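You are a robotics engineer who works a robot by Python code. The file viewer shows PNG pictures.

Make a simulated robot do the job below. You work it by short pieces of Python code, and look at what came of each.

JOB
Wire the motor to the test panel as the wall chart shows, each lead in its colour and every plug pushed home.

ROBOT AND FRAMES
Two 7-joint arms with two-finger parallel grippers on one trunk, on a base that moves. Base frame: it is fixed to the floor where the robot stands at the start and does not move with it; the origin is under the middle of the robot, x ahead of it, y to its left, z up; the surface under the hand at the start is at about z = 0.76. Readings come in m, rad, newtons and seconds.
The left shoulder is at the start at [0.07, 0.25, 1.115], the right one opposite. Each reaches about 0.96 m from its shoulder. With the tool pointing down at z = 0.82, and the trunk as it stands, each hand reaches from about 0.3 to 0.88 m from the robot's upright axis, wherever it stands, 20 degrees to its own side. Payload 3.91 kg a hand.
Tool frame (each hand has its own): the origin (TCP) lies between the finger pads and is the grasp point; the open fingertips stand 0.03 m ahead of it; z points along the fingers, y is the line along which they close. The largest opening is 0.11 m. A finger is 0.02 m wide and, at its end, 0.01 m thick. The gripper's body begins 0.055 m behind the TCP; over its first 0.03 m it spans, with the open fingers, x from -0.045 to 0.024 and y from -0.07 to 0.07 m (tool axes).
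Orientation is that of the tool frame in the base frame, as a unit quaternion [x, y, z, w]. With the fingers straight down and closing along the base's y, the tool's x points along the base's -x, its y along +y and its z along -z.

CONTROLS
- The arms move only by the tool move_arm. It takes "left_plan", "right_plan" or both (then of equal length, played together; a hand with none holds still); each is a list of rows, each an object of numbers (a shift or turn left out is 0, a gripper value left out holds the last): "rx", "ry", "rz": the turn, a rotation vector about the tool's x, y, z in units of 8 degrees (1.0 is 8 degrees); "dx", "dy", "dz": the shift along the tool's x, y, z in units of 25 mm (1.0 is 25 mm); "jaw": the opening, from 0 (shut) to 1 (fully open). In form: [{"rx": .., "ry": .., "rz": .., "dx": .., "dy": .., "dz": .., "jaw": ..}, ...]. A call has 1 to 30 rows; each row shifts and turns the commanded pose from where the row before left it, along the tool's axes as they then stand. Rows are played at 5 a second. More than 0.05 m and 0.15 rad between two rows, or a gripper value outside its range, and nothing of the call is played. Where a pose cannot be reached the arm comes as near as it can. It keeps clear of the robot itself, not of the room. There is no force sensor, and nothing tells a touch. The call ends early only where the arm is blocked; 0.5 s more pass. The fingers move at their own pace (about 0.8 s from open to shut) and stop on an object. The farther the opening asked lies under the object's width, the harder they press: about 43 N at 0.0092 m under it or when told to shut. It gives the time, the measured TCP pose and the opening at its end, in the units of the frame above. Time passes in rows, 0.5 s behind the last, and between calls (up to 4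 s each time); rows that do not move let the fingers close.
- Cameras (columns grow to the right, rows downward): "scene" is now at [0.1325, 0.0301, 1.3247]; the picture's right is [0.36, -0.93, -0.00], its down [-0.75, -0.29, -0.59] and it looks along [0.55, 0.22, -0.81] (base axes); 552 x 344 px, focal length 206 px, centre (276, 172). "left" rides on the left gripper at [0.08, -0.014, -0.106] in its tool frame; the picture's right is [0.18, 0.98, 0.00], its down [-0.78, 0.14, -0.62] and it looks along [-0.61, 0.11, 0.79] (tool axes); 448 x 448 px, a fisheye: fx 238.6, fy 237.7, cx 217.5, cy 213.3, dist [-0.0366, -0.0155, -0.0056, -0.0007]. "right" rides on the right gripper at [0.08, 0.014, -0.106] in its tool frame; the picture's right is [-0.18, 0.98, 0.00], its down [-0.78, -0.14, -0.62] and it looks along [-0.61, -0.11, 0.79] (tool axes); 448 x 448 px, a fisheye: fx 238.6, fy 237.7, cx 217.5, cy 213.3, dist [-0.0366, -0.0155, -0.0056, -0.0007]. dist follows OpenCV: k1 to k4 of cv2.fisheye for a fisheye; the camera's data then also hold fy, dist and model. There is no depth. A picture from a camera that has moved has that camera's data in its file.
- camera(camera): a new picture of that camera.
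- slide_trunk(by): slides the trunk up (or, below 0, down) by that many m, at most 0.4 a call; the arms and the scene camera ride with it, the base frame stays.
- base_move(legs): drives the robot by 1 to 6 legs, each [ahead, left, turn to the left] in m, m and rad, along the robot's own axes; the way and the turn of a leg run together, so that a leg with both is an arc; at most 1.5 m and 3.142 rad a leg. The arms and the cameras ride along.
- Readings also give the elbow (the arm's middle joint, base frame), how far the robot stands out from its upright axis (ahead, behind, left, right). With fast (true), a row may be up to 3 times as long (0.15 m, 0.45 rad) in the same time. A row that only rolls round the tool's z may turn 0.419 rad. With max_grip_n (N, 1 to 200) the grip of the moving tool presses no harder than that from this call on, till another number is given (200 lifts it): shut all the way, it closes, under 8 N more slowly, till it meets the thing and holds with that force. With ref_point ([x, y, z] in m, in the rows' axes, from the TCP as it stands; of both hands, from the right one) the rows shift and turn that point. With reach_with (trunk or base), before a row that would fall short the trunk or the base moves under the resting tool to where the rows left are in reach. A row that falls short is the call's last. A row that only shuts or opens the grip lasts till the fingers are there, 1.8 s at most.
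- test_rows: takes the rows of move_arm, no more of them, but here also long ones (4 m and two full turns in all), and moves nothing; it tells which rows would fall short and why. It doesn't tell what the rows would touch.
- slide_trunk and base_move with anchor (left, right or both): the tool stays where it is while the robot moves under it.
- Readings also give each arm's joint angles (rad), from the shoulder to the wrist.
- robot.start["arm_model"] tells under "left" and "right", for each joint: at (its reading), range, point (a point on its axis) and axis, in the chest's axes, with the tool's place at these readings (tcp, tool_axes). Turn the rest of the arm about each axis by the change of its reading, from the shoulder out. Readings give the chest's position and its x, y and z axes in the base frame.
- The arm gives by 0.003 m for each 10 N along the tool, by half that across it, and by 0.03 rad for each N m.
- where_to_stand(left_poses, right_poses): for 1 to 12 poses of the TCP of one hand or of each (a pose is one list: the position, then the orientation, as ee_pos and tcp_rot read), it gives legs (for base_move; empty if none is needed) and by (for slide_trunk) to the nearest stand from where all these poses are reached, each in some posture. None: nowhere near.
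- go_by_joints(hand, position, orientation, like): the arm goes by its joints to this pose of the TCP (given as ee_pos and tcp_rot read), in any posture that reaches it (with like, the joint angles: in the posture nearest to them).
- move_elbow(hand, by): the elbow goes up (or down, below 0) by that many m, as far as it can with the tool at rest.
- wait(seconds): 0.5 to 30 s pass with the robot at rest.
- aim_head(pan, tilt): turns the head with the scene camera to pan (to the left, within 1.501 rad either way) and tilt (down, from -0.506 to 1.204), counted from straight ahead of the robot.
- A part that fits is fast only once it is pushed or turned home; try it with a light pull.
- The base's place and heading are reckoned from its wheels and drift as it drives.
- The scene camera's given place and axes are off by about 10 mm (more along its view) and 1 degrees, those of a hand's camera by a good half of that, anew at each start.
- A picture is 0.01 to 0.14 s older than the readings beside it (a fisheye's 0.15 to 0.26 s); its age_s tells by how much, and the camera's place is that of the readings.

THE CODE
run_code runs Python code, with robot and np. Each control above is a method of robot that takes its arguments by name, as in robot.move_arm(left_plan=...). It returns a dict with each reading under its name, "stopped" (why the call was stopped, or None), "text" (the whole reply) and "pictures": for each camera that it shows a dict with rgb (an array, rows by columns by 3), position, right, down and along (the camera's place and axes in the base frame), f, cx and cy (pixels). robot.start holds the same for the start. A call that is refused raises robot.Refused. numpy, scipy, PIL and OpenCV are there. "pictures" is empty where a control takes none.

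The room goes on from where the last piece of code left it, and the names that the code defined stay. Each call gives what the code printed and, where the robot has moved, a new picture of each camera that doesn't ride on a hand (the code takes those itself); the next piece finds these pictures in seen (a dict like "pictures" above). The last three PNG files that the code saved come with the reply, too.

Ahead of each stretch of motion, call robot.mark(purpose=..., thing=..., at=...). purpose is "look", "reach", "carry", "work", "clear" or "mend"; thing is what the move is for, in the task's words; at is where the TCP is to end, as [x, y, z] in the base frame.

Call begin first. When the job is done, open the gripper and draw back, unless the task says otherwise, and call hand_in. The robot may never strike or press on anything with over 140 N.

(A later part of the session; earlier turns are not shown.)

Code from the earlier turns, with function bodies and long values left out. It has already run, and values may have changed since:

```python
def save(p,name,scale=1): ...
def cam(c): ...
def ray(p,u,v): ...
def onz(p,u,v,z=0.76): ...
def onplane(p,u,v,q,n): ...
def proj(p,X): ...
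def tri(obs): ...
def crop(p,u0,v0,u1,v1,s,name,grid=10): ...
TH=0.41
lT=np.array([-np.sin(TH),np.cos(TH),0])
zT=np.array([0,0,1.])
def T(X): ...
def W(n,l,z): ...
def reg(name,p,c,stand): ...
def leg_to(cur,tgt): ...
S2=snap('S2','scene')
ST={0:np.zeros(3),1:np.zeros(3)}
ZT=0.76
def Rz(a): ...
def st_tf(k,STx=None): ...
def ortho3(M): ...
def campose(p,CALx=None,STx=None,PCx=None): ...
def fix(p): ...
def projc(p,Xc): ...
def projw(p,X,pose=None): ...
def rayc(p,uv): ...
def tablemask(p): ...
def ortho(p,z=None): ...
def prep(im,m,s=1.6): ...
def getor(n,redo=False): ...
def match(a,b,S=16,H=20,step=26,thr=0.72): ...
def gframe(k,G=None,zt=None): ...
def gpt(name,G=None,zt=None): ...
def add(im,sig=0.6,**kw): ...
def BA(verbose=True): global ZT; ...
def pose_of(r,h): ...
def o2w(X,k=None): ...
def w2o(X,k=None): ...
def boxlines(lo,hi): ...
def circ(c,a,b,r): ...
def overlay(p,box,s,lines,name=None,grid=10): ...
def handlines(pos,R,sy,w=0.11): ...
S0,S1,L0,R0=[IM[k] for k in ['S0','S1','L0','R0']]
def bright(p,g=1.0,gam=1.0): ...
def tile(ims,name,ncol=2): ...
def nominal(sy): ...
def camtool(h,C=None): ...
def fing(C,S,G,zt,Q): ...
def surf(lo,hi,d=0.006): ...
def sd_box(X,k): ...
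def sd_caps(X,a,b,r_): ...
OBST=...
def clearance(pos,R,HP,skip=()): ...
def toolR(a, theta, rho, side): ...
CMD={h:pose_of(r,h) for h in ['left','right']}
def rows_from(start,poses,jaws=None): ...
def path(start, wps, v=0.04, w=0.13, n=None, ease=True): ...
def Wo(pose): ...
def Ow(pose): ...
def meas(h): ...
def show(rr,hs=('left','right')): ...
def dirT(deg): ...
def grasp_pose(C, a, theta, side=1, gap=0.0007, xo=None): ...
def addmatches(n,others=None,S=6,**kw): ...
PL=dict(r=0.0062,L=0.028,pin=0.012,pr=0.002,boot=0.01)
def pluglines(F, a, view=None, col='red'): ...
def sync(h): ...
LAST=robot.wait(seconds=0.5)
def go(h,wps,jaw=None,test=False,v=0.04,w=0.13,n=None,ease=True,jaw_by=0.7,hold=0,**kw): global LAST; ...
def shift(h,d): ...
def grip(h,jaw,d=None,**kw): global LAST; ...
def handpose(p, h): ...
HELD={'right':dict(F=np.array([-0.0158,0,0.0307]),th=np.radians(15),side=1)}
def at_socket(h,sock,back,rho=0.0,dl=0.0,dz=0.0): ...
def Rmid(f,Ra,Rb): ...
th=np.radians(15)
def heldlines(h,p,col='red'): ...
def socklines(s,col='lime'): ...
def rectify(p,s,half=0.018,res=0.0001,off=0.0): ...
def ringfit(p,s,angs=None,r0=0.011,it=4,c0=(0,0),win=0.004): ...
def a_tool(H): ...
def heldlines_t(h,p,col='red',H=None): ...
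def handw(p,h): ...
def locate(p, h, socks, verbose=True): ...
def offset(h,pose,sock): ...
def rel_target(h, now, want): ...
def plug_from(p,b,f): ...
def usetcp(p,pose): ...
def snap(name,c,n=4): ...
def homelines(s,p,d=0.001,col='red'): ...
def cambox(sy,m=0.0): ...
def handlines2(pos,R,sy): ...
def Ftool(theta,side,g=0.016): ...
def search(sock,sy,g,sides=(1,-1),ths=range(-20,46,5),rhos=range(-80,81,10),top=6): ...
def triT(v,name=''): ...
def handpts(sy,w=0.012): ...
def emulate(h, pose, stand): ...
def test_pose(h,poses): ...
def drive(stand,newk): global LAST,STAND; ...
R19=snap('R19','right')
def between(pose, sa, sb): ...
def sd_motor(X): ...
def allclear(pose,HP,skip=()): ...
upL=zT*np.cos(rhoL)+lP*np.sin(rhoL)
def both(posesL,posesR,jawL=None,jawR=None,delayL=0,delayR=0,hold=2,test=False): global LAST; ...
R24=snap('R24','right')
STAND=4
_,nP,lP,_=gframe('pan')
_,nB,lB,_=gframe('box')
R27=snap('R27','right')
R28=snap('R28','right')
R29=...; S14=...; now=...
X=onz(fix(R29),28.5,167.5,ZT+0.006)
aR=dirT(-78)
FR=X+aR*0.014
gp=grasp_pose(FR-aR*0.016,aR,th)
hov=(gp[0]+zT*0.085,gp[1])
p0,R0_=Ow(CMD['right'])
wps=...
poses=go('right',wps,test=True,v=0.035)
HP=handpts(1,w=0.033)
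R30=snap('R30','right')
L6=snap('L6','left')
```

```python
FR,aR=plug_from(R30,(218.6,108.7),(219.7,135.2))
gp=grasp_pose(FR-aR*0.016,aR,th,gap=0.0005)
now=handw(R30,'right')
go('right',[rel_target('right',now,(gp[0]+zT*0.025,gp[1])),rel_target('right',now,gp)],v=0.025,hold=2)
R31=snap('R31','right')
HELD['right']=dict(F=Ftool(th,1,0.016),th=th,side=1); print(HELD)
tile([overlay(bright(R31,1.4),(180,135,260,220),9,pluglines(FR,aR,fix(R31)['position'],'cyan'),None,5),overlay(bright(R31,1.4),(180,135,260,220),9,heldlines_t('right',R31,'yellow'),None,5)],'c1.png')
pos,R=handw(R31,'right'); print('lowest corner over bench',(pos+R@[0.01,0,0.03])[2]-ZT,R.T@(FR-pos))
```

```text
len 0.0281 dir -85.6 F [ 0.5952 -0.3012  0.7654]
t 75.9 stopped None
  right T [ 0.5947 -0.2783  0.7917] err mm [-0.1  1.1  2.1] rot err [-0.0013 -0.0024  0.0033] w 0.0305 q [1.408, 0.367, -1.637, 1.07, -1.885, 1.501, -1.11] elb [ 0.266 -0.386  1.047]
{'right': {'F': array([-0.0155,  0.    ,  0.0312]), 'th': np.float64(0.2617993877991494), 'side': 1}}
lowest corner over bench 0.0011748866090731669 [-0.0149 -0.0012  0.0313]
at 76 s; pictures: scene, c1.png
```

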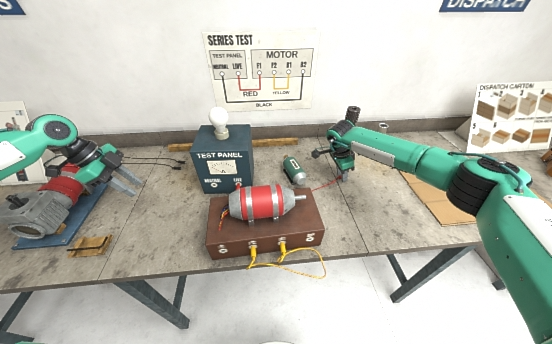

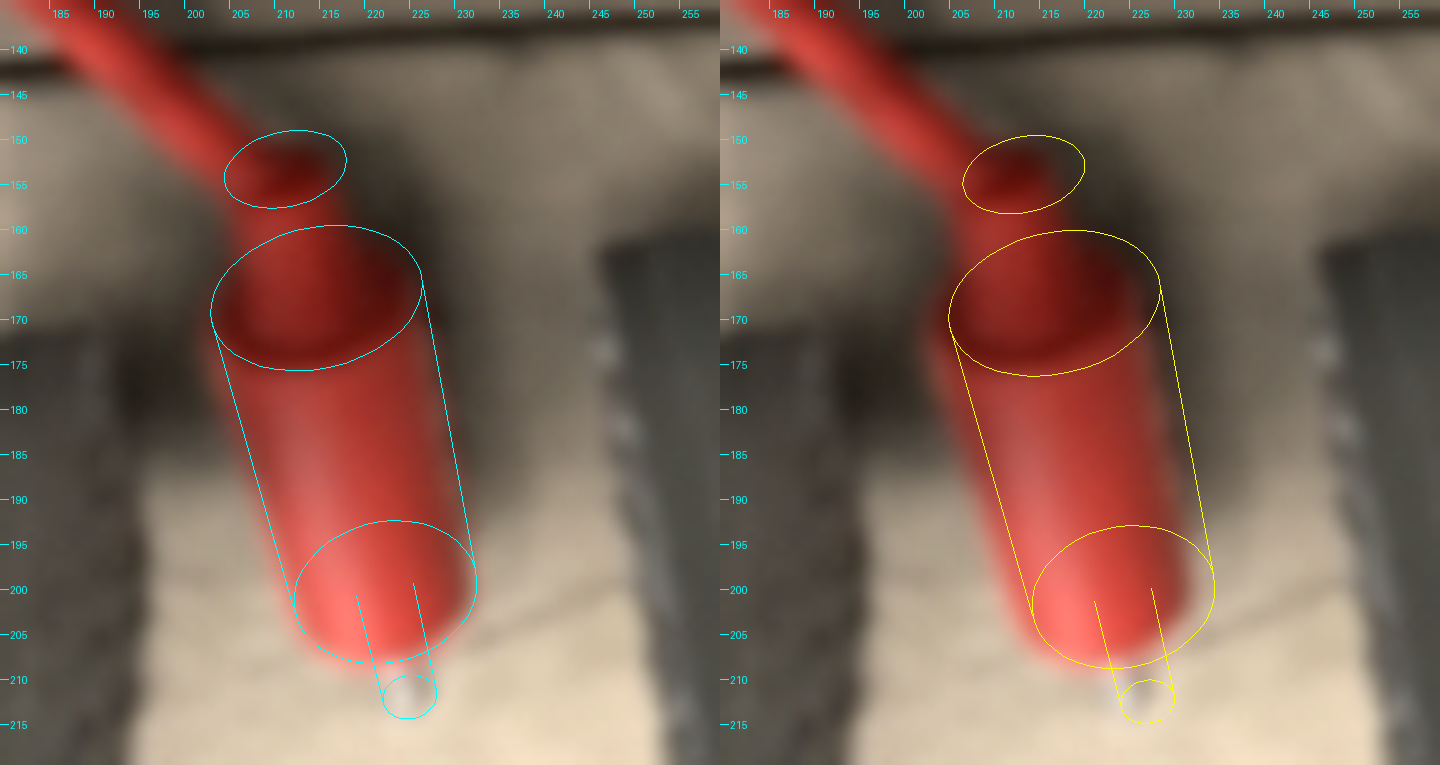

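```python
grip('right',0.0,d=-gp[1][:,1]*0.0012-zT*0.0003)
HELD['right']['F']=np.array([-0.0153,-0.0001,0.0313])
pre=at_socket('right','F1',PL['pin']+0.008)
p0,R0_=Ow(CMD['right'])
wps=[(p0+zT*0.035+lT*0.008,R0_),(W(0.545,-0.15,0.93),toolR(dirT(-68),th,0,1)),(W(0.485,0.08,1.02),toolR(dirT(-35),th,0,1)),(W(0.37,0.195,0.99),toolR(dirT(-10),th,0,1)),(W(0.275,0.23,0.895),pre[1]),(W(0.26,0.205,0.842),pre[1]),(pre[0]-nB*0.012,pre[1]),pre]
poses=go('right',wps,test=True,v=0.035,hold=2)
HP=handpts(1); print([ (round(c[0],3),c[1],c[2]) for c in [clearance(*Ow(x),HP) for x in poses]])
```

```text
t 76.6 stopped None
  right T [ 0.5944 -0.2793  0.7927] err mm [1.2 0.7 3.4] rot err [-0.002   0.0003  0.0029] w 0.0116 q [1.408, 0.37, -1.639, 1.077, -1.885, 1.503, -1.107] elb [ 0.264 -0.389  1.045]
30 rows
every row is in reach
[(0.011, 'fing', 'table'), (0.034, 'fing', 'table'), (0.06, 'fing', 'table'), (0.083, 'fing', 'table'), (0.083, 'fing', 'small'), (0.077, 'fing', 'small'), (0.08, 'fing', 'small'), (0.08, 'fing', 'box'), (0.091, 'fing', 'box'), (0.097, 'body', 'pan'), (0.085, 'fing', 'pan'), (0.066, 'fing', 'pan'), (0.056, 'fing', 'pan'), (0.055, 'fing', 'pan'), (0.069, 'fing', 'pan'), (0.061, 'fing', 'motor'), (0.059, 'fing', 'motor'), (0.054, 'fing', 'motor'), (0.058, 'fing', 'motor'), (0.065, 'fing', 'motor'), (0.076, 'fing', 'wires'), (0.066, 'fing', 'box'), (0.047, 'fing', 'box'), (0.033, 'fing', 'box'), (0.038, 'fing', 'box'), (0.045, 'fing', 'box'), (0.037, 'fing', 'box'), (0.025, 'fing', 'box'), (0.025, 'fing', 'box'), (0.025, 'fing', 'box')]
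at 77 s; pictures: scene
```

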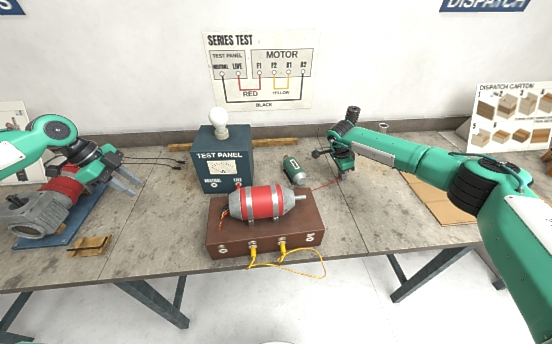

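```python
robot.mark(purpose="carry",thing="red lead's second plug to F1",at=[float(x) for x in w2o(at_socket('right','F1',0)[0])])
wA=wps[:4]+[(W(0.305,0.22,0.935),pre[1])]
go('right',wA,v=0.035)
R32=snap('R32','right'); S16=snap('S16','scene'); L7=snap('L7','left')
save(R32,'right.png',2.5); crop(bright(L7,1.4,0.8),40,140,280,280,5,'c1.png'); crop(S16,170,150,330,280,7,'c2.png')
```

```text
t 81.6 stopped None
  right T [0.3045 0.2212 0.9376] err mm [-1.   0.9  2.6] rot err [ 0.0001 -0.0055  0.0022] w 0.0116 q [1.614, -0.269, -1.573, 1.737, -1.796, 1.607, -1.36] elb [ 0.317 -0.142  1.129]
at 82 s; pictures: scene, right.png, c1.png, c2.png
```

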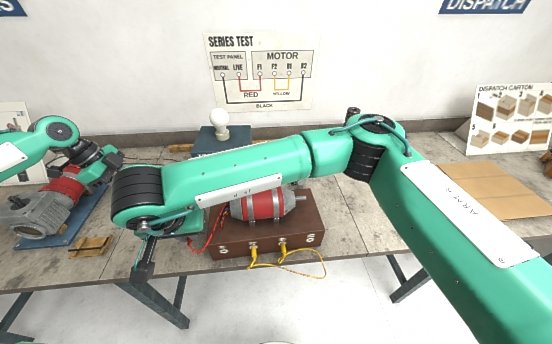

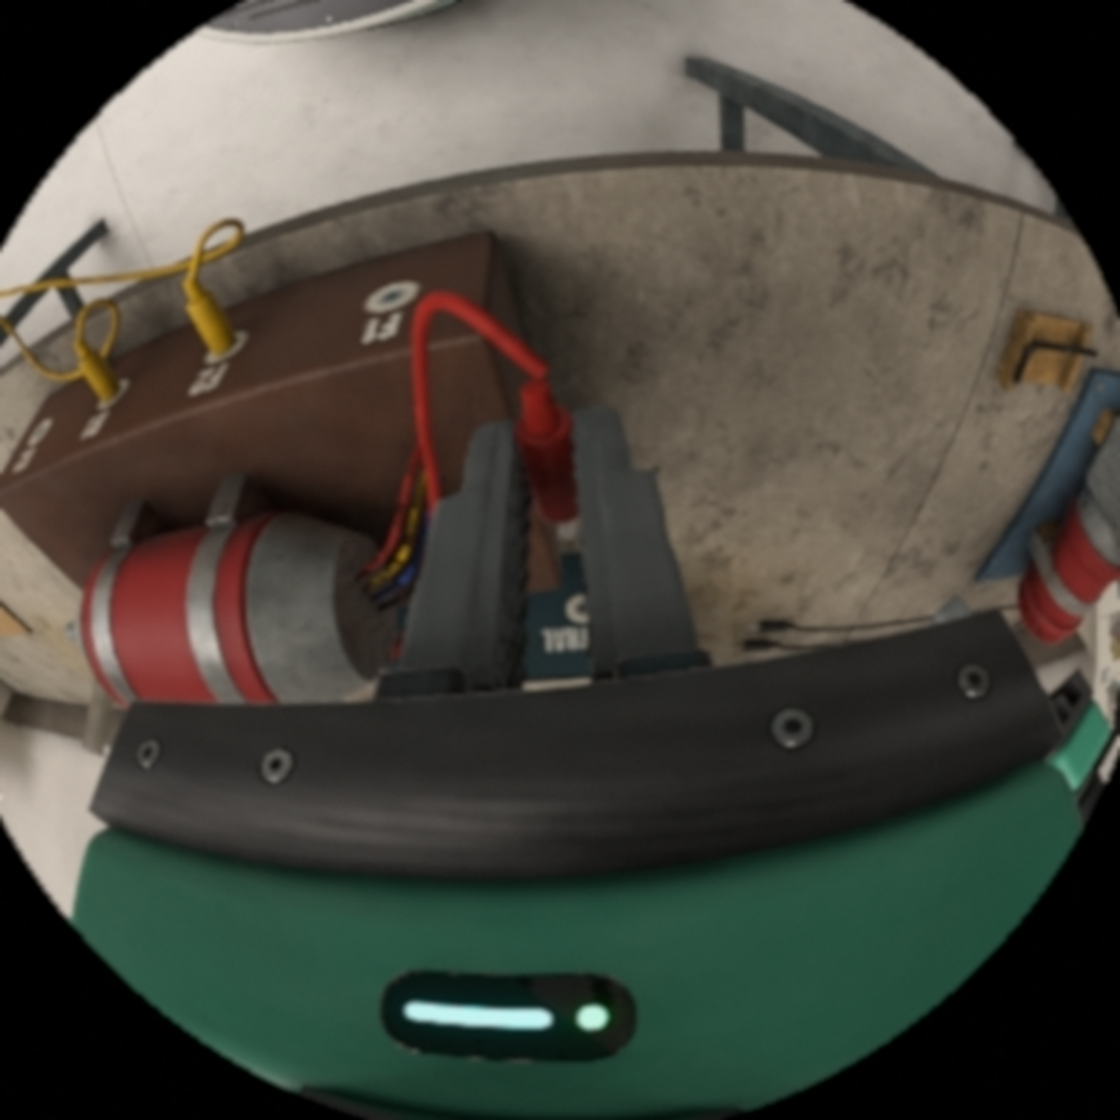

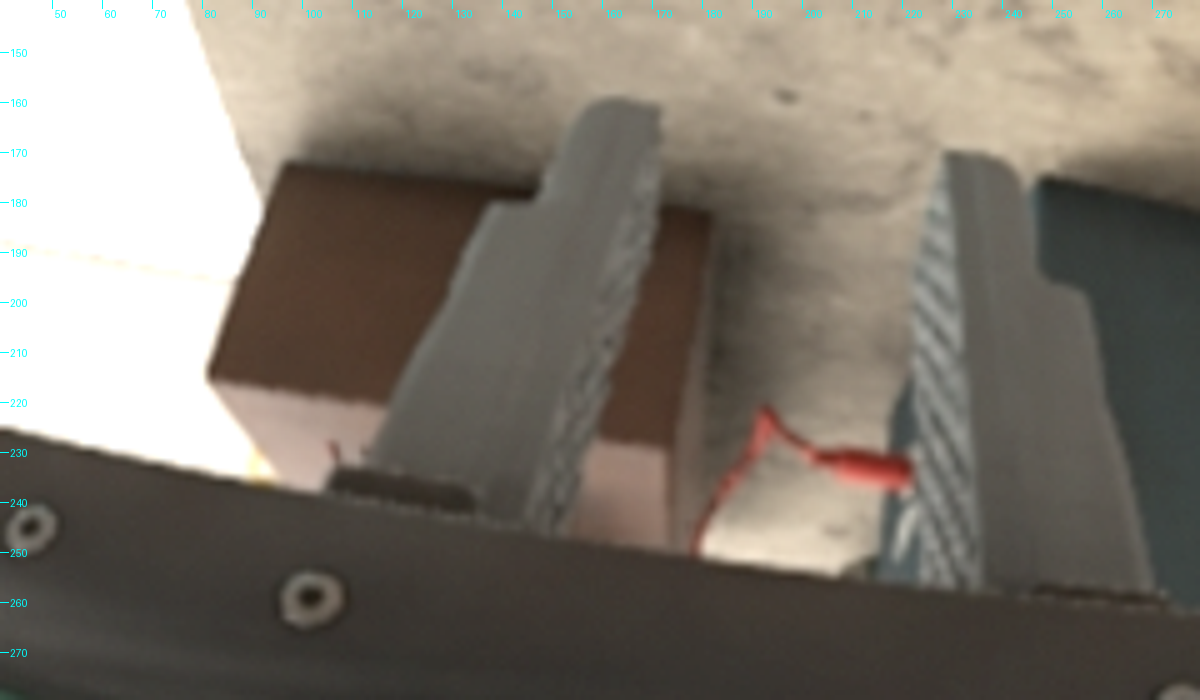

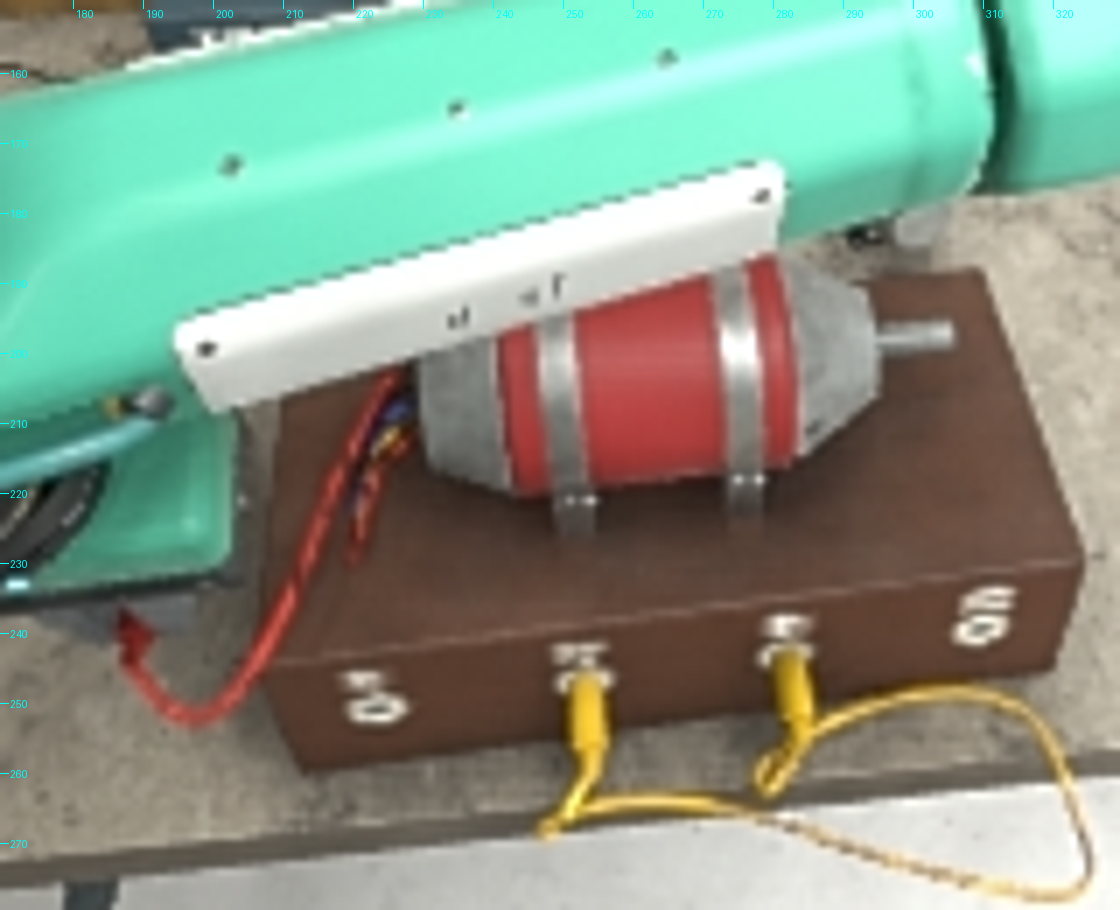

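```python
def trace(p,pts,s=1.0):
    X=np.array([onz(fix(p),u/s,v/s,ZT+0.002) for u,v in pts]); return np.linalg.norm(np.diff(X,axis=0),axis=1).sum(),X
print('red',trace(R19,[(688,428),(715,400),(745,345),(762,280),(765,220),(750,178),(712,163),(672,180),(652,230),(654,290),(664,350),(660,400),(635,433)],2.5)[0])
print('yellow',trace(R0,[(223,19.5),(235,31),(250,38),(280,45),(305,51),(325,60),(336,73),(335,83),(325,87.5),(305,84.5),(275,73),(245,58),(228,48),(217,37)])[0])
L_,X=trace(S2,[(440,396),(420,393),(350,392),(300,386),(260,377),(228,377),(209,385),(206,393),(222,401),(260,403),(330,406),(400,406),(423,409),(436,415)],2.5); print('black',L_,[T(x).round(3) for x in X])
crop(S16,195,150,330,250,8,'c1.png'); crop(bright(S2,1.2),70,140,200,180,10,'c2.png'); crop(bright(R32,1.5,0.8),120,100,250,290,6,'c3.png')
```

```text
red 0.5017401174177446
yellow 0.5291062016148634
black 0.9148532002173579 [array([0.792, 0.404, 0.761]), array([0.805, 0.441, 0.761]), array([0.823, 0.566, 0.761]), array([0.853, 0.662, 0.761]), array([0.89 , 0.746, 0.761]), array([0.898, 0.805, 0.761]), array([0.876, 0.827, 0.761]), array([0.852, 0.819, 0.761]), array([0.825, 0.78 , 0.761]), array([0.811, 0.711, 0.761]), array([0.787, 0.587, 0.761]), array([0.772, 0.467, 0.761]), array([0.759, 0.425, 0.761]), array([0.74 , 0.399, 0.761])]
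at 82 s; pictures: c1.png, c2.png, c3.png
```

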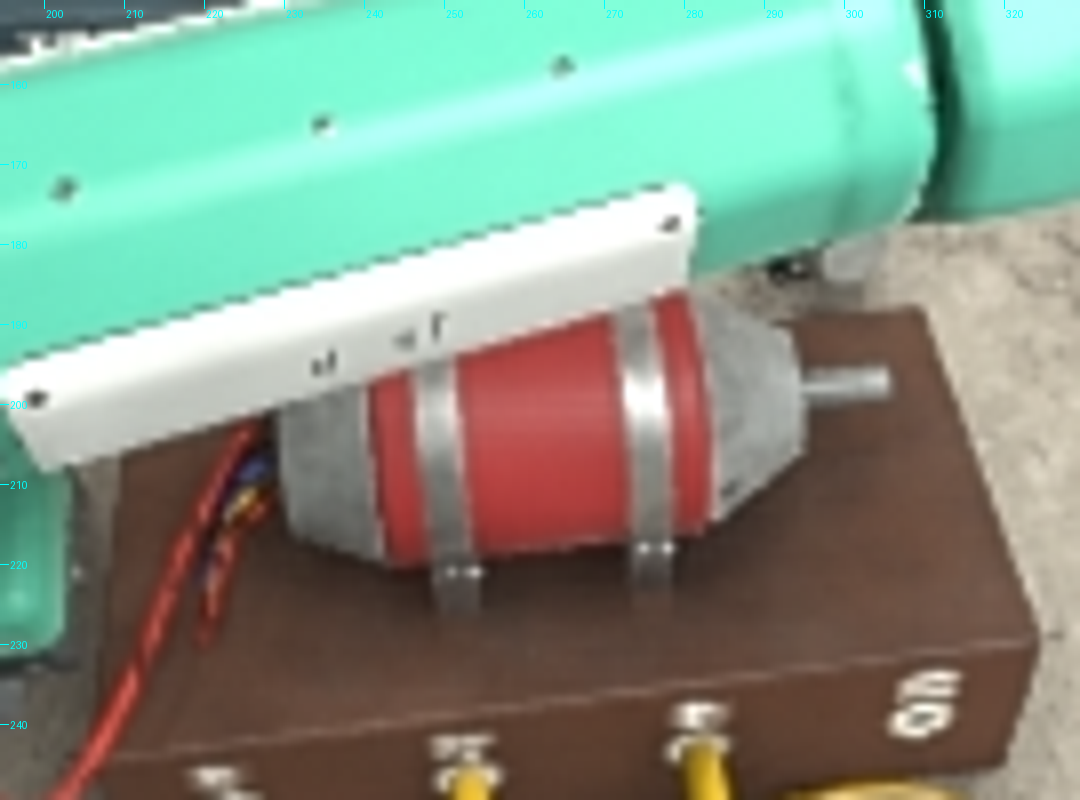

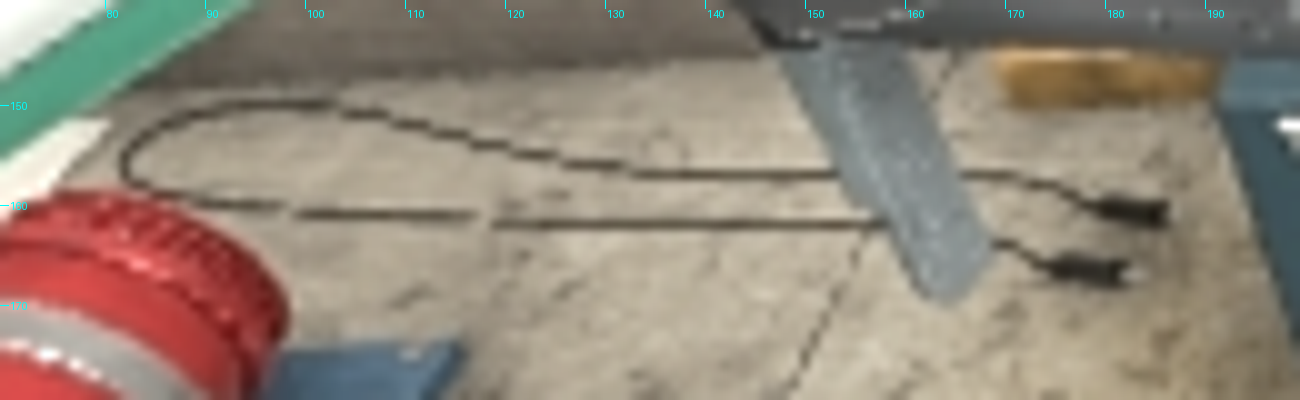

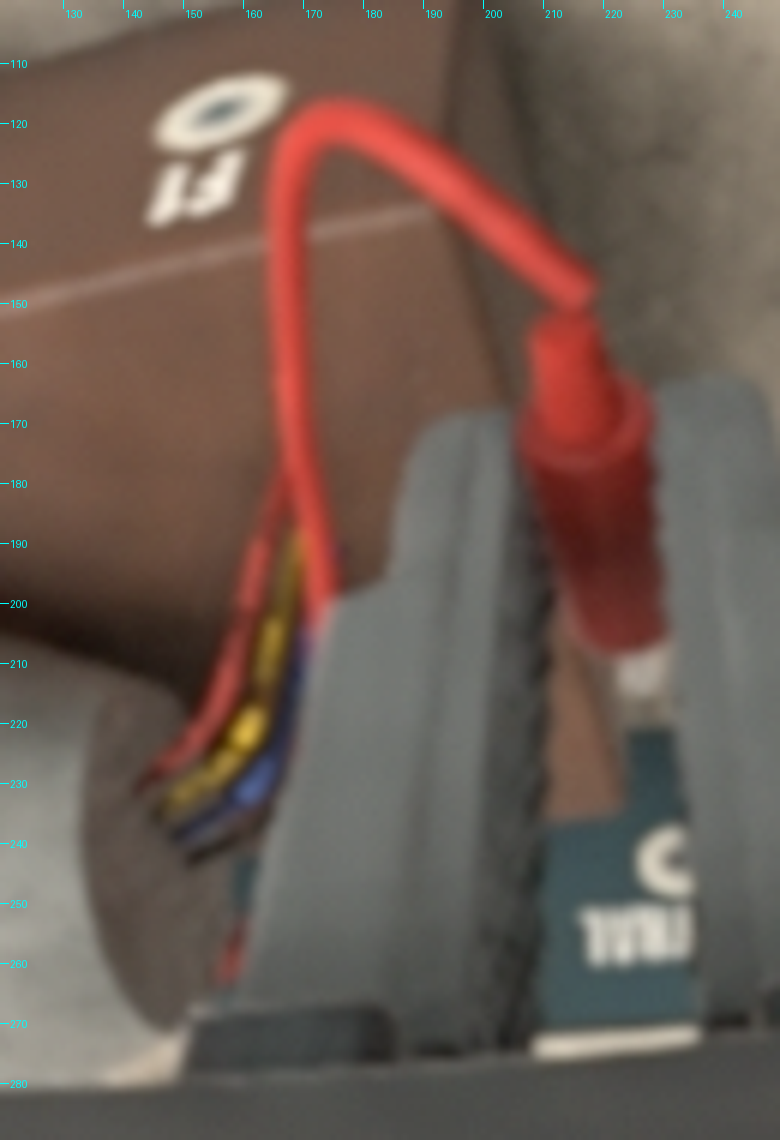

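```python
now=handw(R32,'right'); sync('right')
pre=at_socket('right','F1',PL['pin']+0.006)
wB=[(W(0.272,0.172,0.89),pre[1]),(pre[0]-nB*0.012+zT*0.012-lB*0.004,pre[1]),pre]
poses=go('right',wB,test=True,v=0.025); print([ (round(c[0],3),c[1],c[2]) for c in [clearance(*Ow(x),HP) for x in poses]])
go('right',wB,v=0.022,hold=2)
R33=snap('R33','right')
save(R33,'right.png',2.5)
overlay(bright(R33,2.0,0.8),(190,140,250,250),11,heldlines_t('right',R33,'cyan')+socklines('F1'),'c1.png',5);
```

```text
8 rows
every row is in reach
[(0.06, 'fing', 'box'), (0.054, 'fing', 'box'), (0.044, 'fing', 'box'), (0.037, 'fing', 'box'), (0.033, 'fing', 'box'), (0.036, 'fing', 'box'), (0.031, 'fing', 'box'), (0.023, 'fing', 'box')]
t 83.9 stopped None
  right T [0.2786 0.1621 0.8338] err mm [-0.5 -0.2 -0.9] rot err [-0.0048  0.0059  0.0038] w 0.0116 q [1.492, -0.145, -1.761, 1.915, -1.957, 1.506, -1.262] elb [ 0.32  -0.193  1.073]
at 84 s; pictures: scene, right.png, c1.png
```

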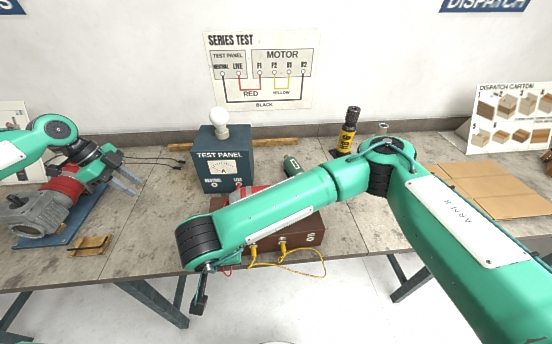

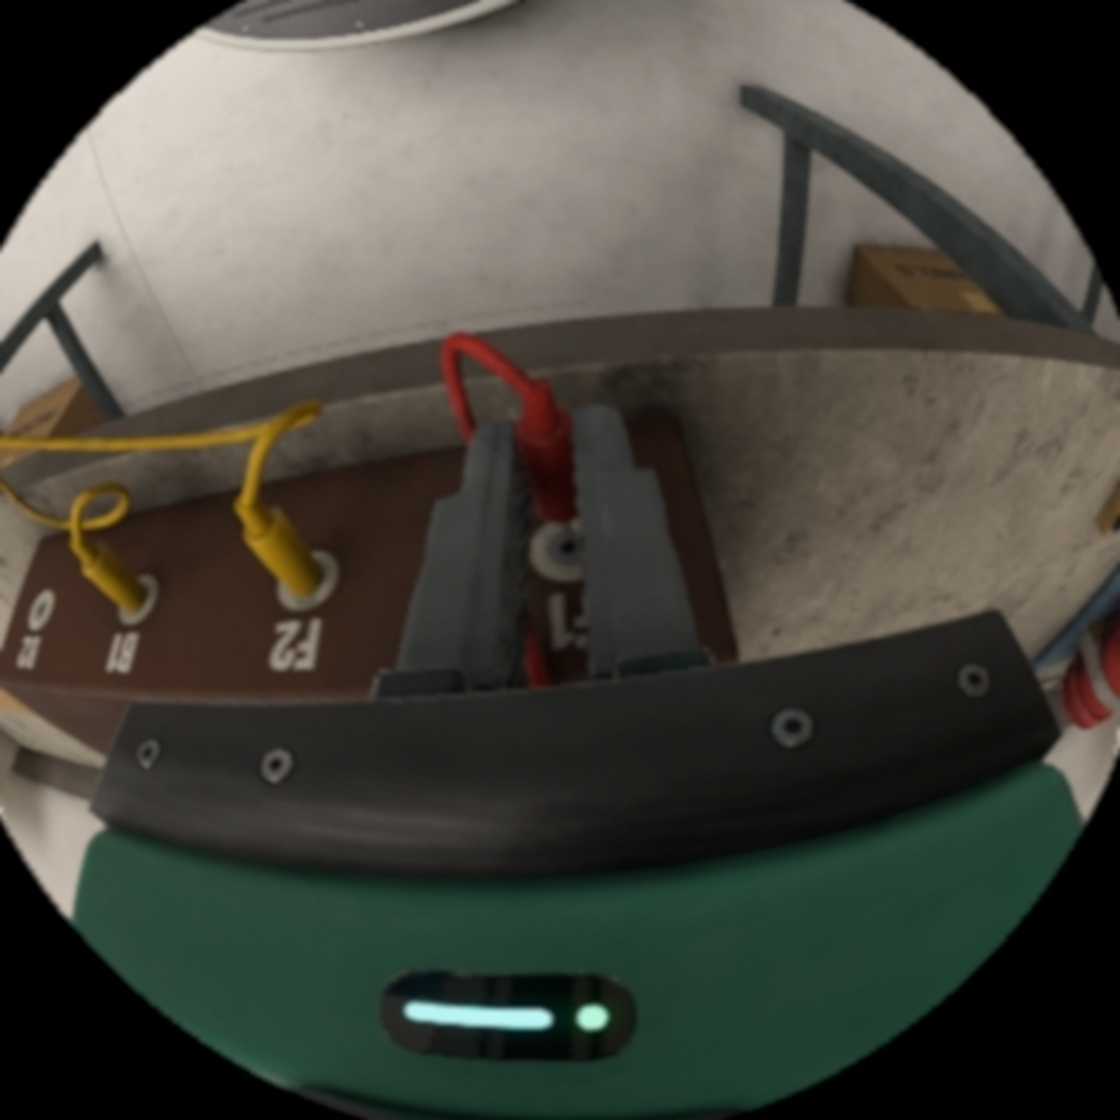

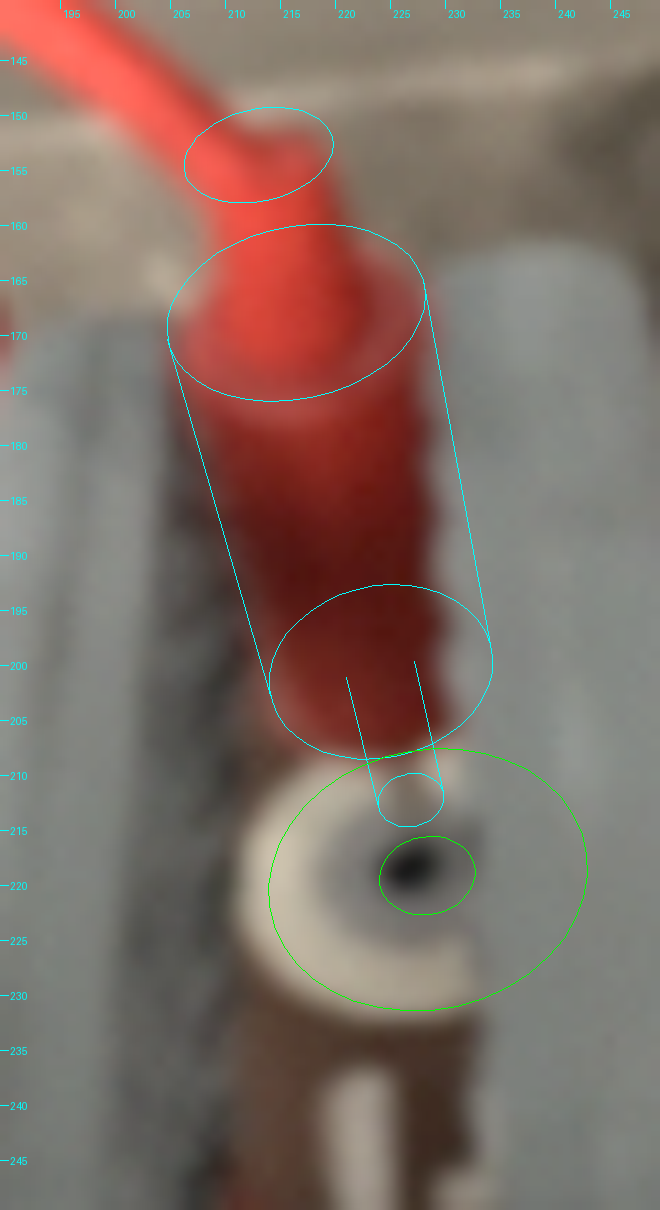

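```python
HELD['right']['F']=np.array([-0.0166,-0.0001,0.0319])
SF1={'F1':range(75,215,5),'F2':range(-30,130,6),'B1':range(-20,110,6)}
now=locate(R33,'right',SF1); offset('right',now,'F1')
tile([overlay(bright(R33,2.0,0.8),(190,140,250,250),9,heldlines_t('right',R33,'cyan')+socklines('F1'),None,5),overlay(bright(R33,2.0,0.8),(80,185,150,260),12,homelines('F2',R33,0.0)+socklines('F2'),None,5)],'c1.png')
```

```text
{'F1': (array([ 0.03, -0.01]), np.float64(11.0), 28), 'F2': (array([-0.16, -0.02]), np.float64(10.99), 27), 'B1': (array([ 0.21, -0.01]), np.float64(10.99), 22)} corr [ 0.0008  0.0003 -0.0002 -0.0003 -0.0003 -0.0001] res [-0.2  0.   0.8 -0.  -0.7  0.1]
tip rel. socket mm (in,left,up) [-4.98  0.61 -0.77] F gap 17.48 axis deg (left,up) [ 0.17 -0.32]
at 84 s; pictures: c1.png
```

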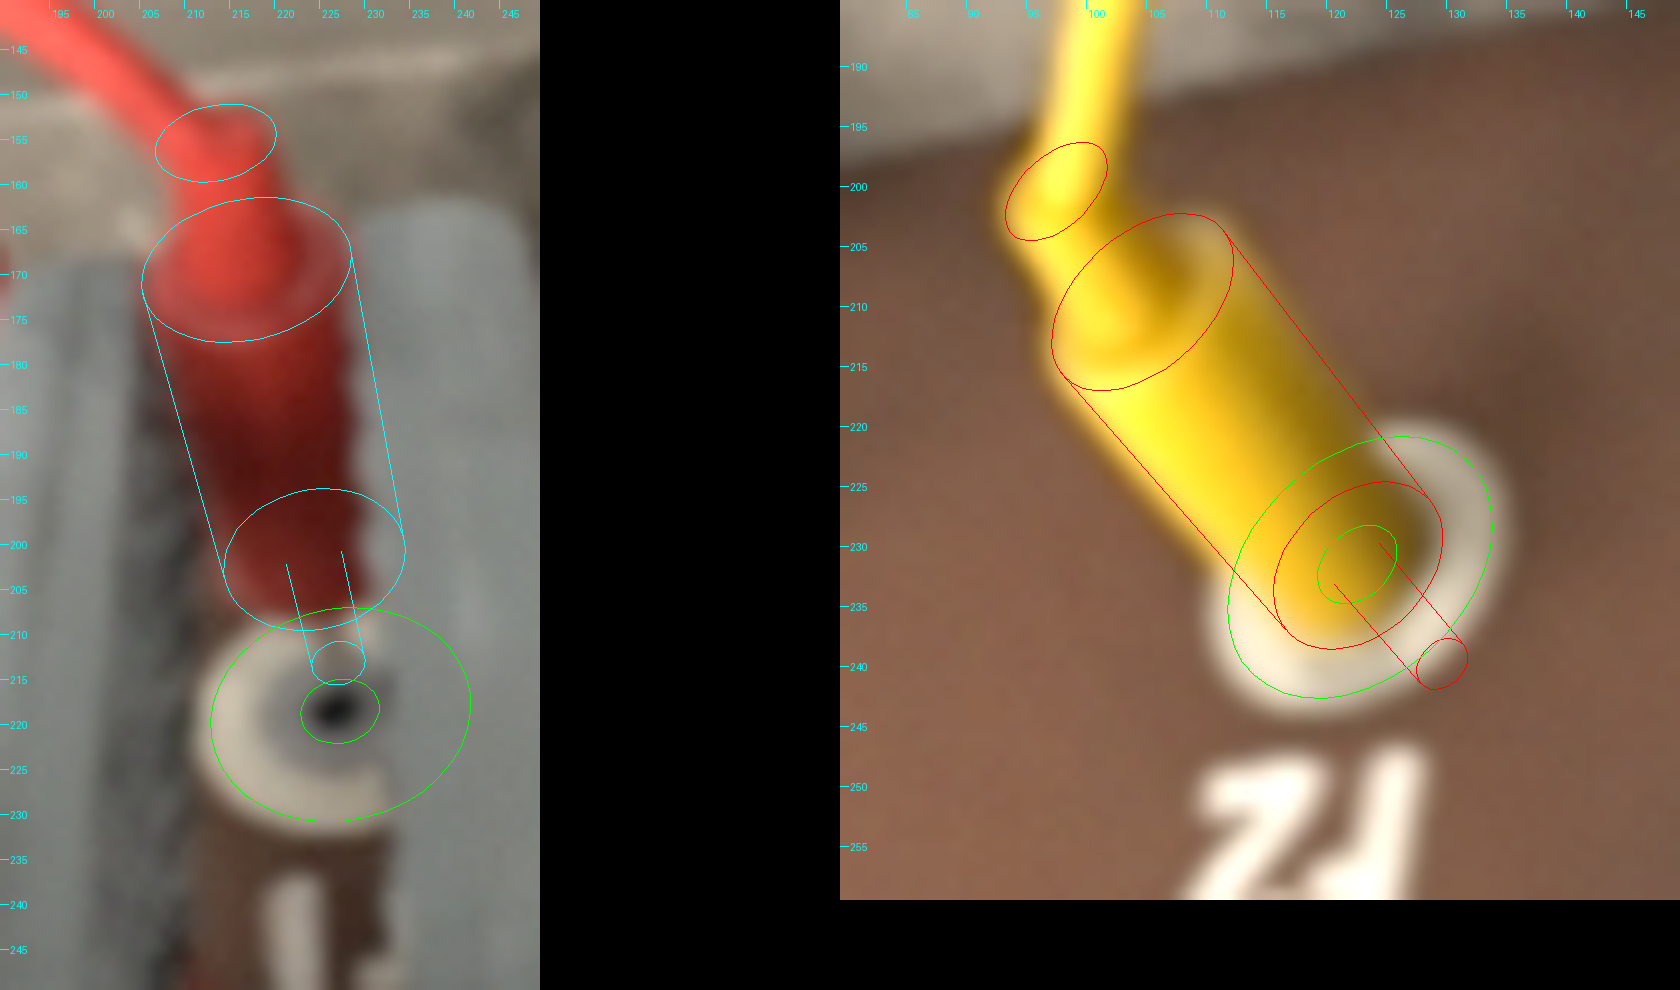

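```python
robot.mark(purpose="work",thing="push red plug home in F1",at=[float(x) for x in w2o(at_socket('right','F1',0)[0])])
w1=rel_target('right',now,at_socket('right','F1',PL['pin']+0.002)); w2=rel_target('right',now,at_socket('right','F1',PL['pin']-0.0055))
go('right',[w1,w2],v=0.003,ease=False,hold=2)
R34=snap('R34','right')
SF1b={'F1':range(75,150,5),'F2':range(-30,130,6),'B1':range(-20,110,6)}
now=locate(R34,'right',SF1b); tip=offset('right',now,'F1')
ims=[overlay(bright(R34,2.0,0.8),(190,140,250,250),9,heldlines_t('right',R34,'cyan')+socklines('F1'),None,5)]
if tip@nB>0.0025:
    go('right',[shift('right',nB*0.0148)],v=0.004,ease=False,hold=2)
    R35=snap('R35','right')
    SF1c={'F2':range(-30,130,6),'B1':range(-20,110,6)}
    now=locate(R35,'right',SF1c); tip=offset('right',now,'F1')
    ims.append(overlay(bright(R35,2.0,0.8),(190,140,250,250),9,heldlines_t('right',R35,'cyan')+socklines('F1'),None,5))
tile(ims,'c1.png')
```

```text
t 85.2 stopped None
  right T [0.2881 0.161  0.8347] err mm [-1.  -1.2 -0.5] rot err [ 0.0001  0.0063 -0.0023] w 0.0116 q [1.494, -0.138, -1.758, 1.899, -1.96, 1.497, -1.272] elb [ 0.318 -0.197  1.075]
{'F1': (array([ 0.02, -0.05]), np.float64(11.0), 14), 'F2': (array([-0.14,  0.04]), np.float64(10.99), 27), 'B1': (array([0.27, 0.01]), np.float64(11.0), 22)} corr [ 0.0014 -0.     -0.0002 -0.     -0.      0.0007] res [-0.1  0.3  0.8 -0.4 -0.8  0.1]
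tip rel. socket mm (in,left,up) [4.54 0.04 0.29] F gap 7.96 axis deg (left,up) [-0.34  0.1 ]
t 86.5 stopped None
  right T [0.2972 0.1608 0.8356] err mm [-6.  -3.9  0.4] rot err [-0.0072  0.0171  0.0029] w 0.0116 q [1.494, -0.131, -1.754, 1.869, -1.939, 1.484, -1.314] elb [ 0.321 -0.2    1.073]
{'F2': (array([-0.08,  0.05]), np.float64(10.99), 27), 'B1': (array([0.34, 0.09]), np.float64(10.99), 22)} corr [ 0.0014 -0.0006 -0.0006  0.0003 -0.0002  0.0003] res [ 0.7 -0.1 -0.8  0. ]
tip rel. socket mm (in,left,up) [12.28  0.07  0.27] F gap 0.22 axis deg (left,up) [-0.04 -0.74]
at 87 s; pictures: scene, c1.png
```

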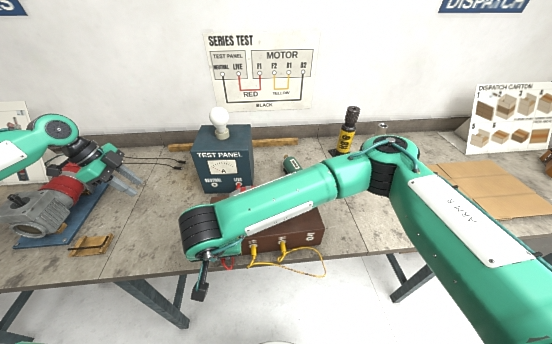

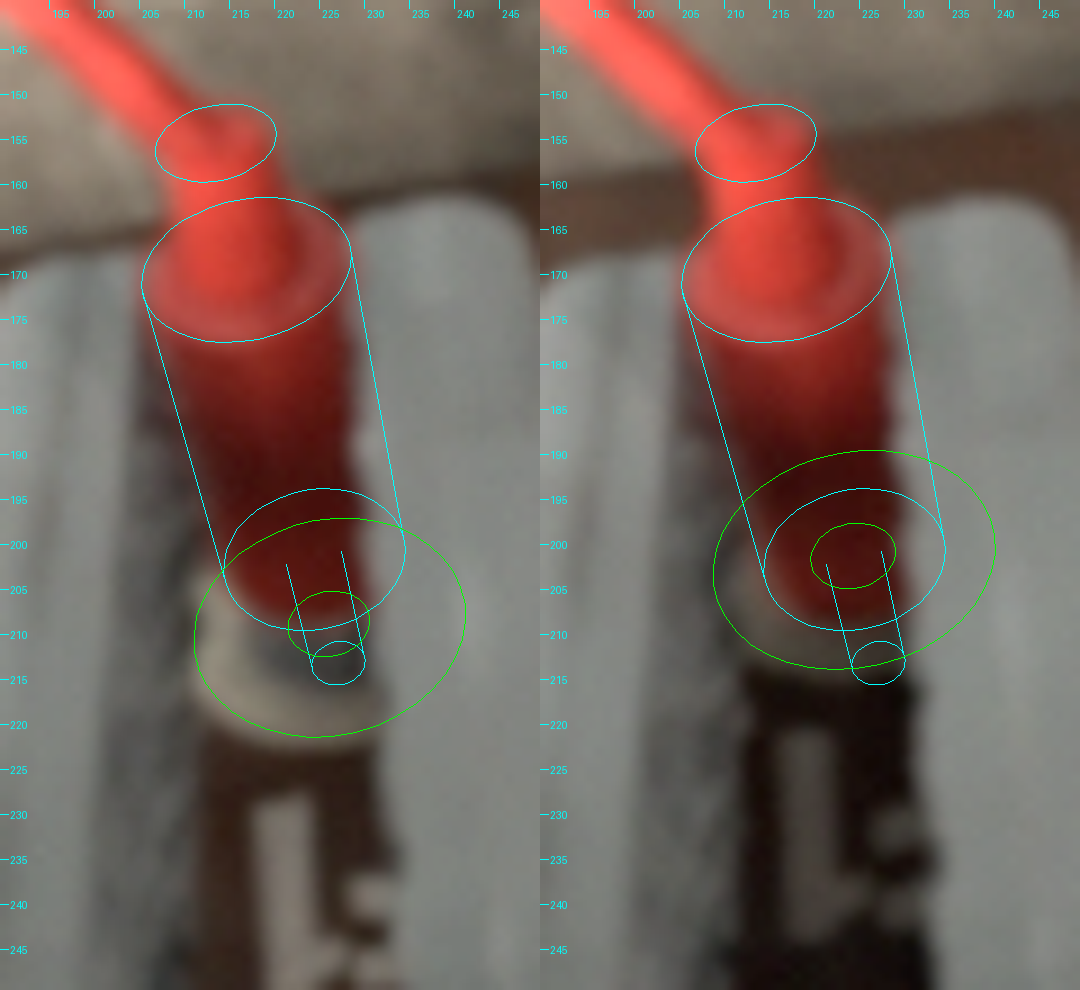

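```python
go('right',[shift('right',-nB*0.0086)],n=2,ease=False,hold=2)
R36=snap('R36','right'); now=locate(R36,'right',SF1c); tip=offset('right',now,'F1')
print(ringfit(R35,'F2',angs=range(-30,130,6))[0],ringfit(R36,'F2',angs=range(-30,130,6))[0])
L8=snap('L8','left')
crop(bright(L8,1.5,0.8),350,125,410,180,18,'c1.png',5)
tile([overlay(bright(p,2.0,0.8),(190,140,250,250),9,heldlines_t('right',p,'cyan')+socklines('F1'),None,5) for p in (R35,R36)],'c2.png')
```

```text
t 87.4 stopped None
  right T [0.2968 0.1608 0.8353] err mm [ 1.5 -0.4  0.1] rot err [0.0037 0.0071 0.0001] w 0.0116 q [1.496, -0.133, -1.758, 1.883, -1.957, 1.487, -1.293] elb [ 0.319 -0.196  1.077]
{'F2': (array([-0.08,  0.06]), np.float64(10.99), 27), 'B1': (array([0.26, 0.04]), np.float64(10.99), 22)} corr [ 0.0013 -0.0005 -0.0005  0.0002 -0.0001  0.    ] res [ 0.6 -0.2 -0.7  0.1]
tip rel. socket mm (in,left,up) [12.5  -0.08  0.47] F gap 0.0 axis deg (left,up) [-0.23  0.06]
[112.6411 217.9469] [112.7292 218.2969]
at 87 s; pictures: scene, c1.png, c2.png
```

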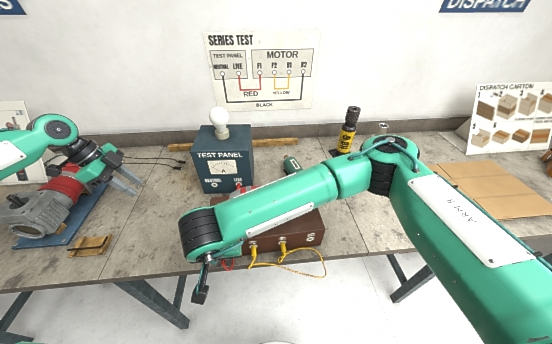

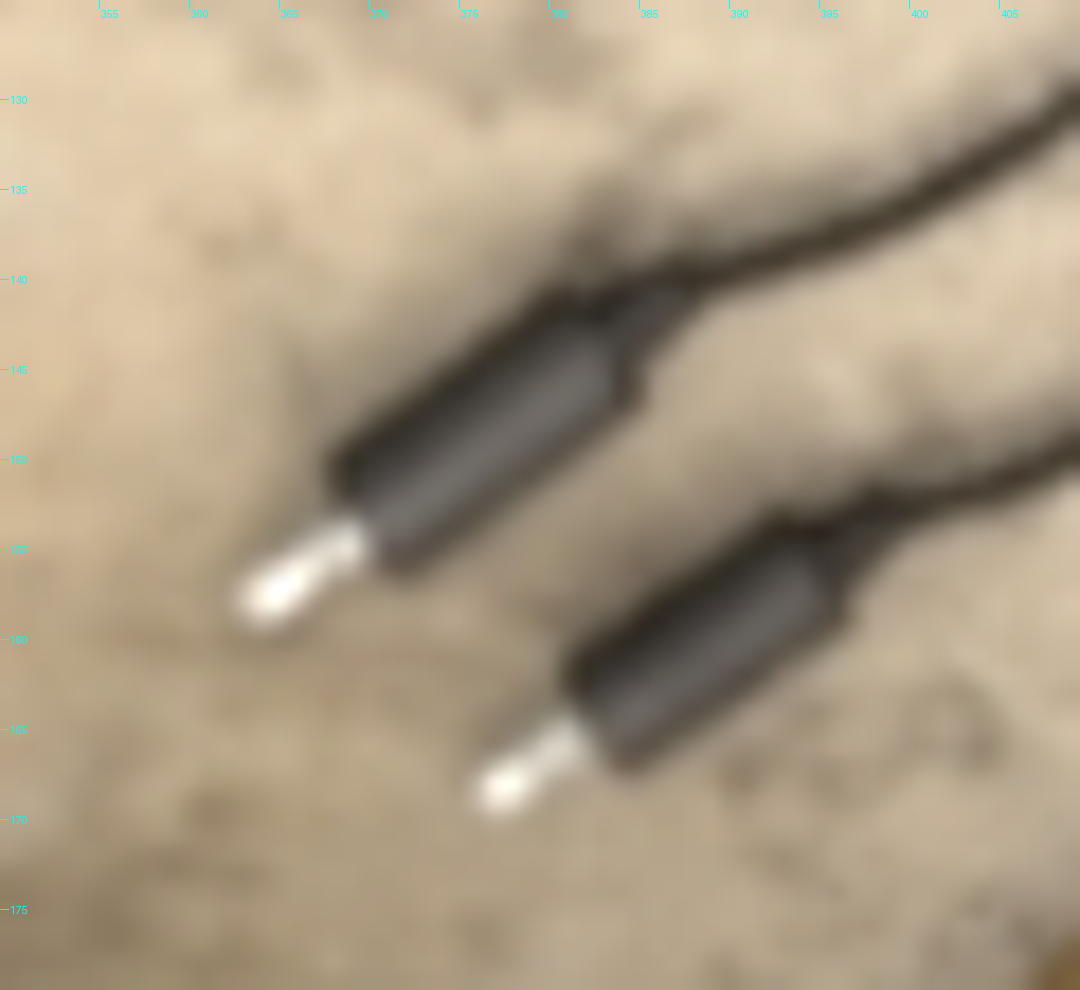

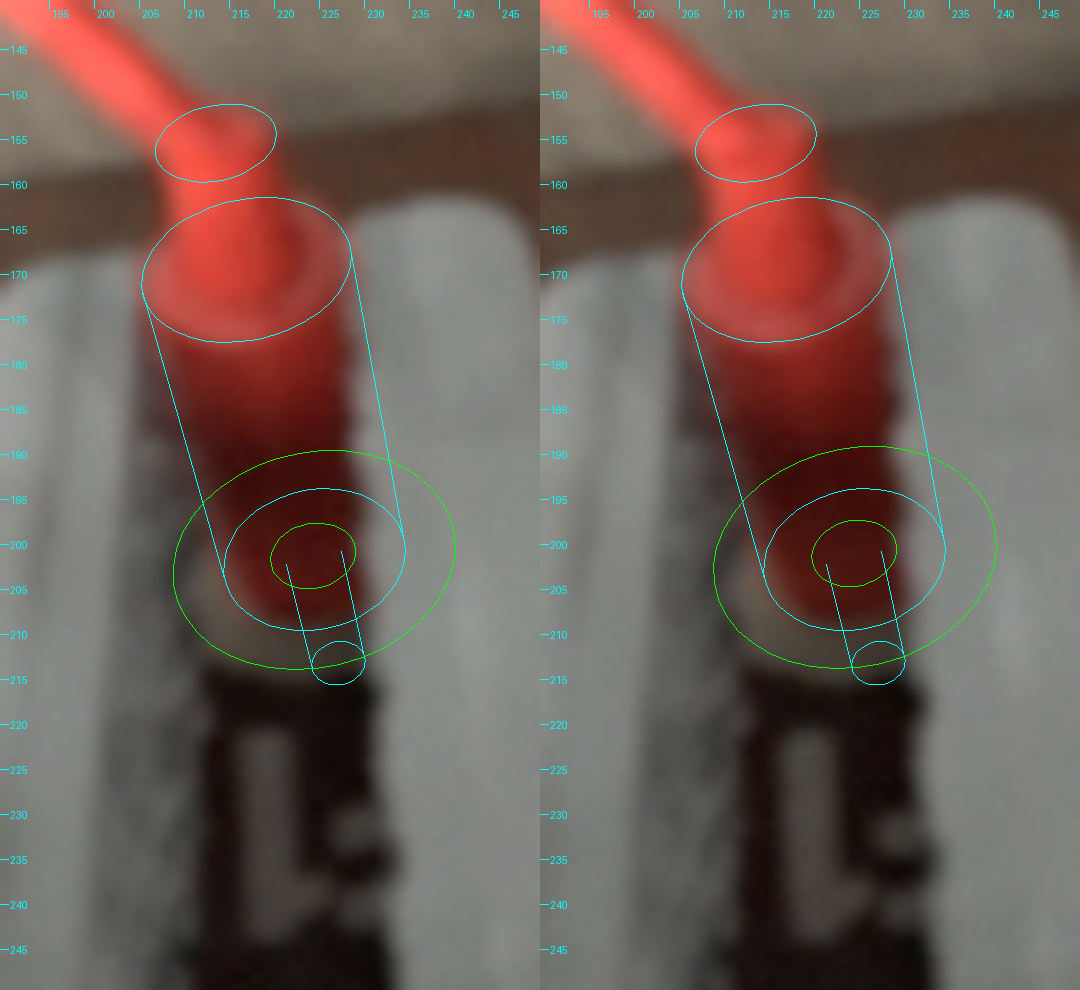

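```python
Fb2,ab2=plug_from(L8,(382.9,143.7),(369.7,153.6)); Fb1,ab1=plug_from(L8,(394.7,155.8),(382.5,164.5))
OBST['rLIVE']=lambda X:sd_caps(X,gpt('LIVE'),gpt('LIVE')-nP*0.06,0.008)
OBST['rF1']=lambda X:sd_caps(X,gpt('F1'),gpt('F1')-nB*0.05,0.007)
OBST['stick']=lambda X:sd_caps(X,W(.845,-.13,.772),W(.845,.42,.772),0.02)
OBST['gear']=lambda X:sd_caps(X,W(.40,.76,.84),W(.66,.76,.84),0.085)
search('NEUT',-1,0.017,sides=(1,),ths=range(18,33,2),rhos=range(20,65,5),top=12)
thB=np.radians(24)
gB2=grasp_pose(Fb2-ab2*0.017,ab2,thB); gB1=grasp_pose(Fb1-ab1*0.016,ab1,th)
print(allclear(gB2,handpts(-1,0.033)),allclear(gB1,handpts(-1,0.033)))
for g_ in (gB2,gB1): test_pose('left',[Wo((g_[0]+zT*0.05,g_[1])),Wo(g_)])
cur=LAST['robot x, y, heading']; c=T(o2w([cur[0],cur[1],0])); print(c,cur[2]+ST[STAND][2]-TH)
```

```text
len 0.0275 dir -104.6 F [0.7256 0.3647 0.7654]
len 0.0272 dir -104.4 F [0.764  0.3549 0.7654]
NEUT -1 0.017 [(0.0331, 1, 32, 55, 'fing', 'table'), (0.0317, 1, 30, 55, 'bump', 'pan'), (0.0298, 1, 30, 60, 'body', 'table'), (0.0295, 1, 28, 60, 'body', 'pan'), (0.0295, 1, 28, 55, 'body', 'pan'), (0.0288, 1, 32, 60, 'body', 'table'), (0.0285, 1, 32, 50, 'bump', 'pan'), (0.0269, 1, 26, 60, 'body', 'pan'), (0.0269, 1, 26, 55, 'body', 'pan'), (0.0261, 1, 30, 50, 'bump', 'pan'), (0.0244, 1, 24, 60, 'body', 'pan'), (0.0244, 1, 24, 55, 'body', 'pan')]
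[(0.5, 'fing', 'table'), (55.2, 'body', 'stick'), (58.1, 'fing', 'stick'), (72.7, 'body', 'table')] [(0.6, 'fing', 'table'), (20.3, 'fing', 'stick'), (46.9, 'body', 'stick'), (47.0, 'body', 'wall')]
every row is in reach
left hand would fall short: row 1, 2 (row 1: the arm is stretched; short by 0.006 m and 0.0 rad; the last pose is in reach with the trunk moved by -0.1 m; with reach_with the robot looks for a place from which the rows are in reach)
[-0.1002  0.0701  0.    ] -0.2000013895464656
at 87 s; pictures: scene
```

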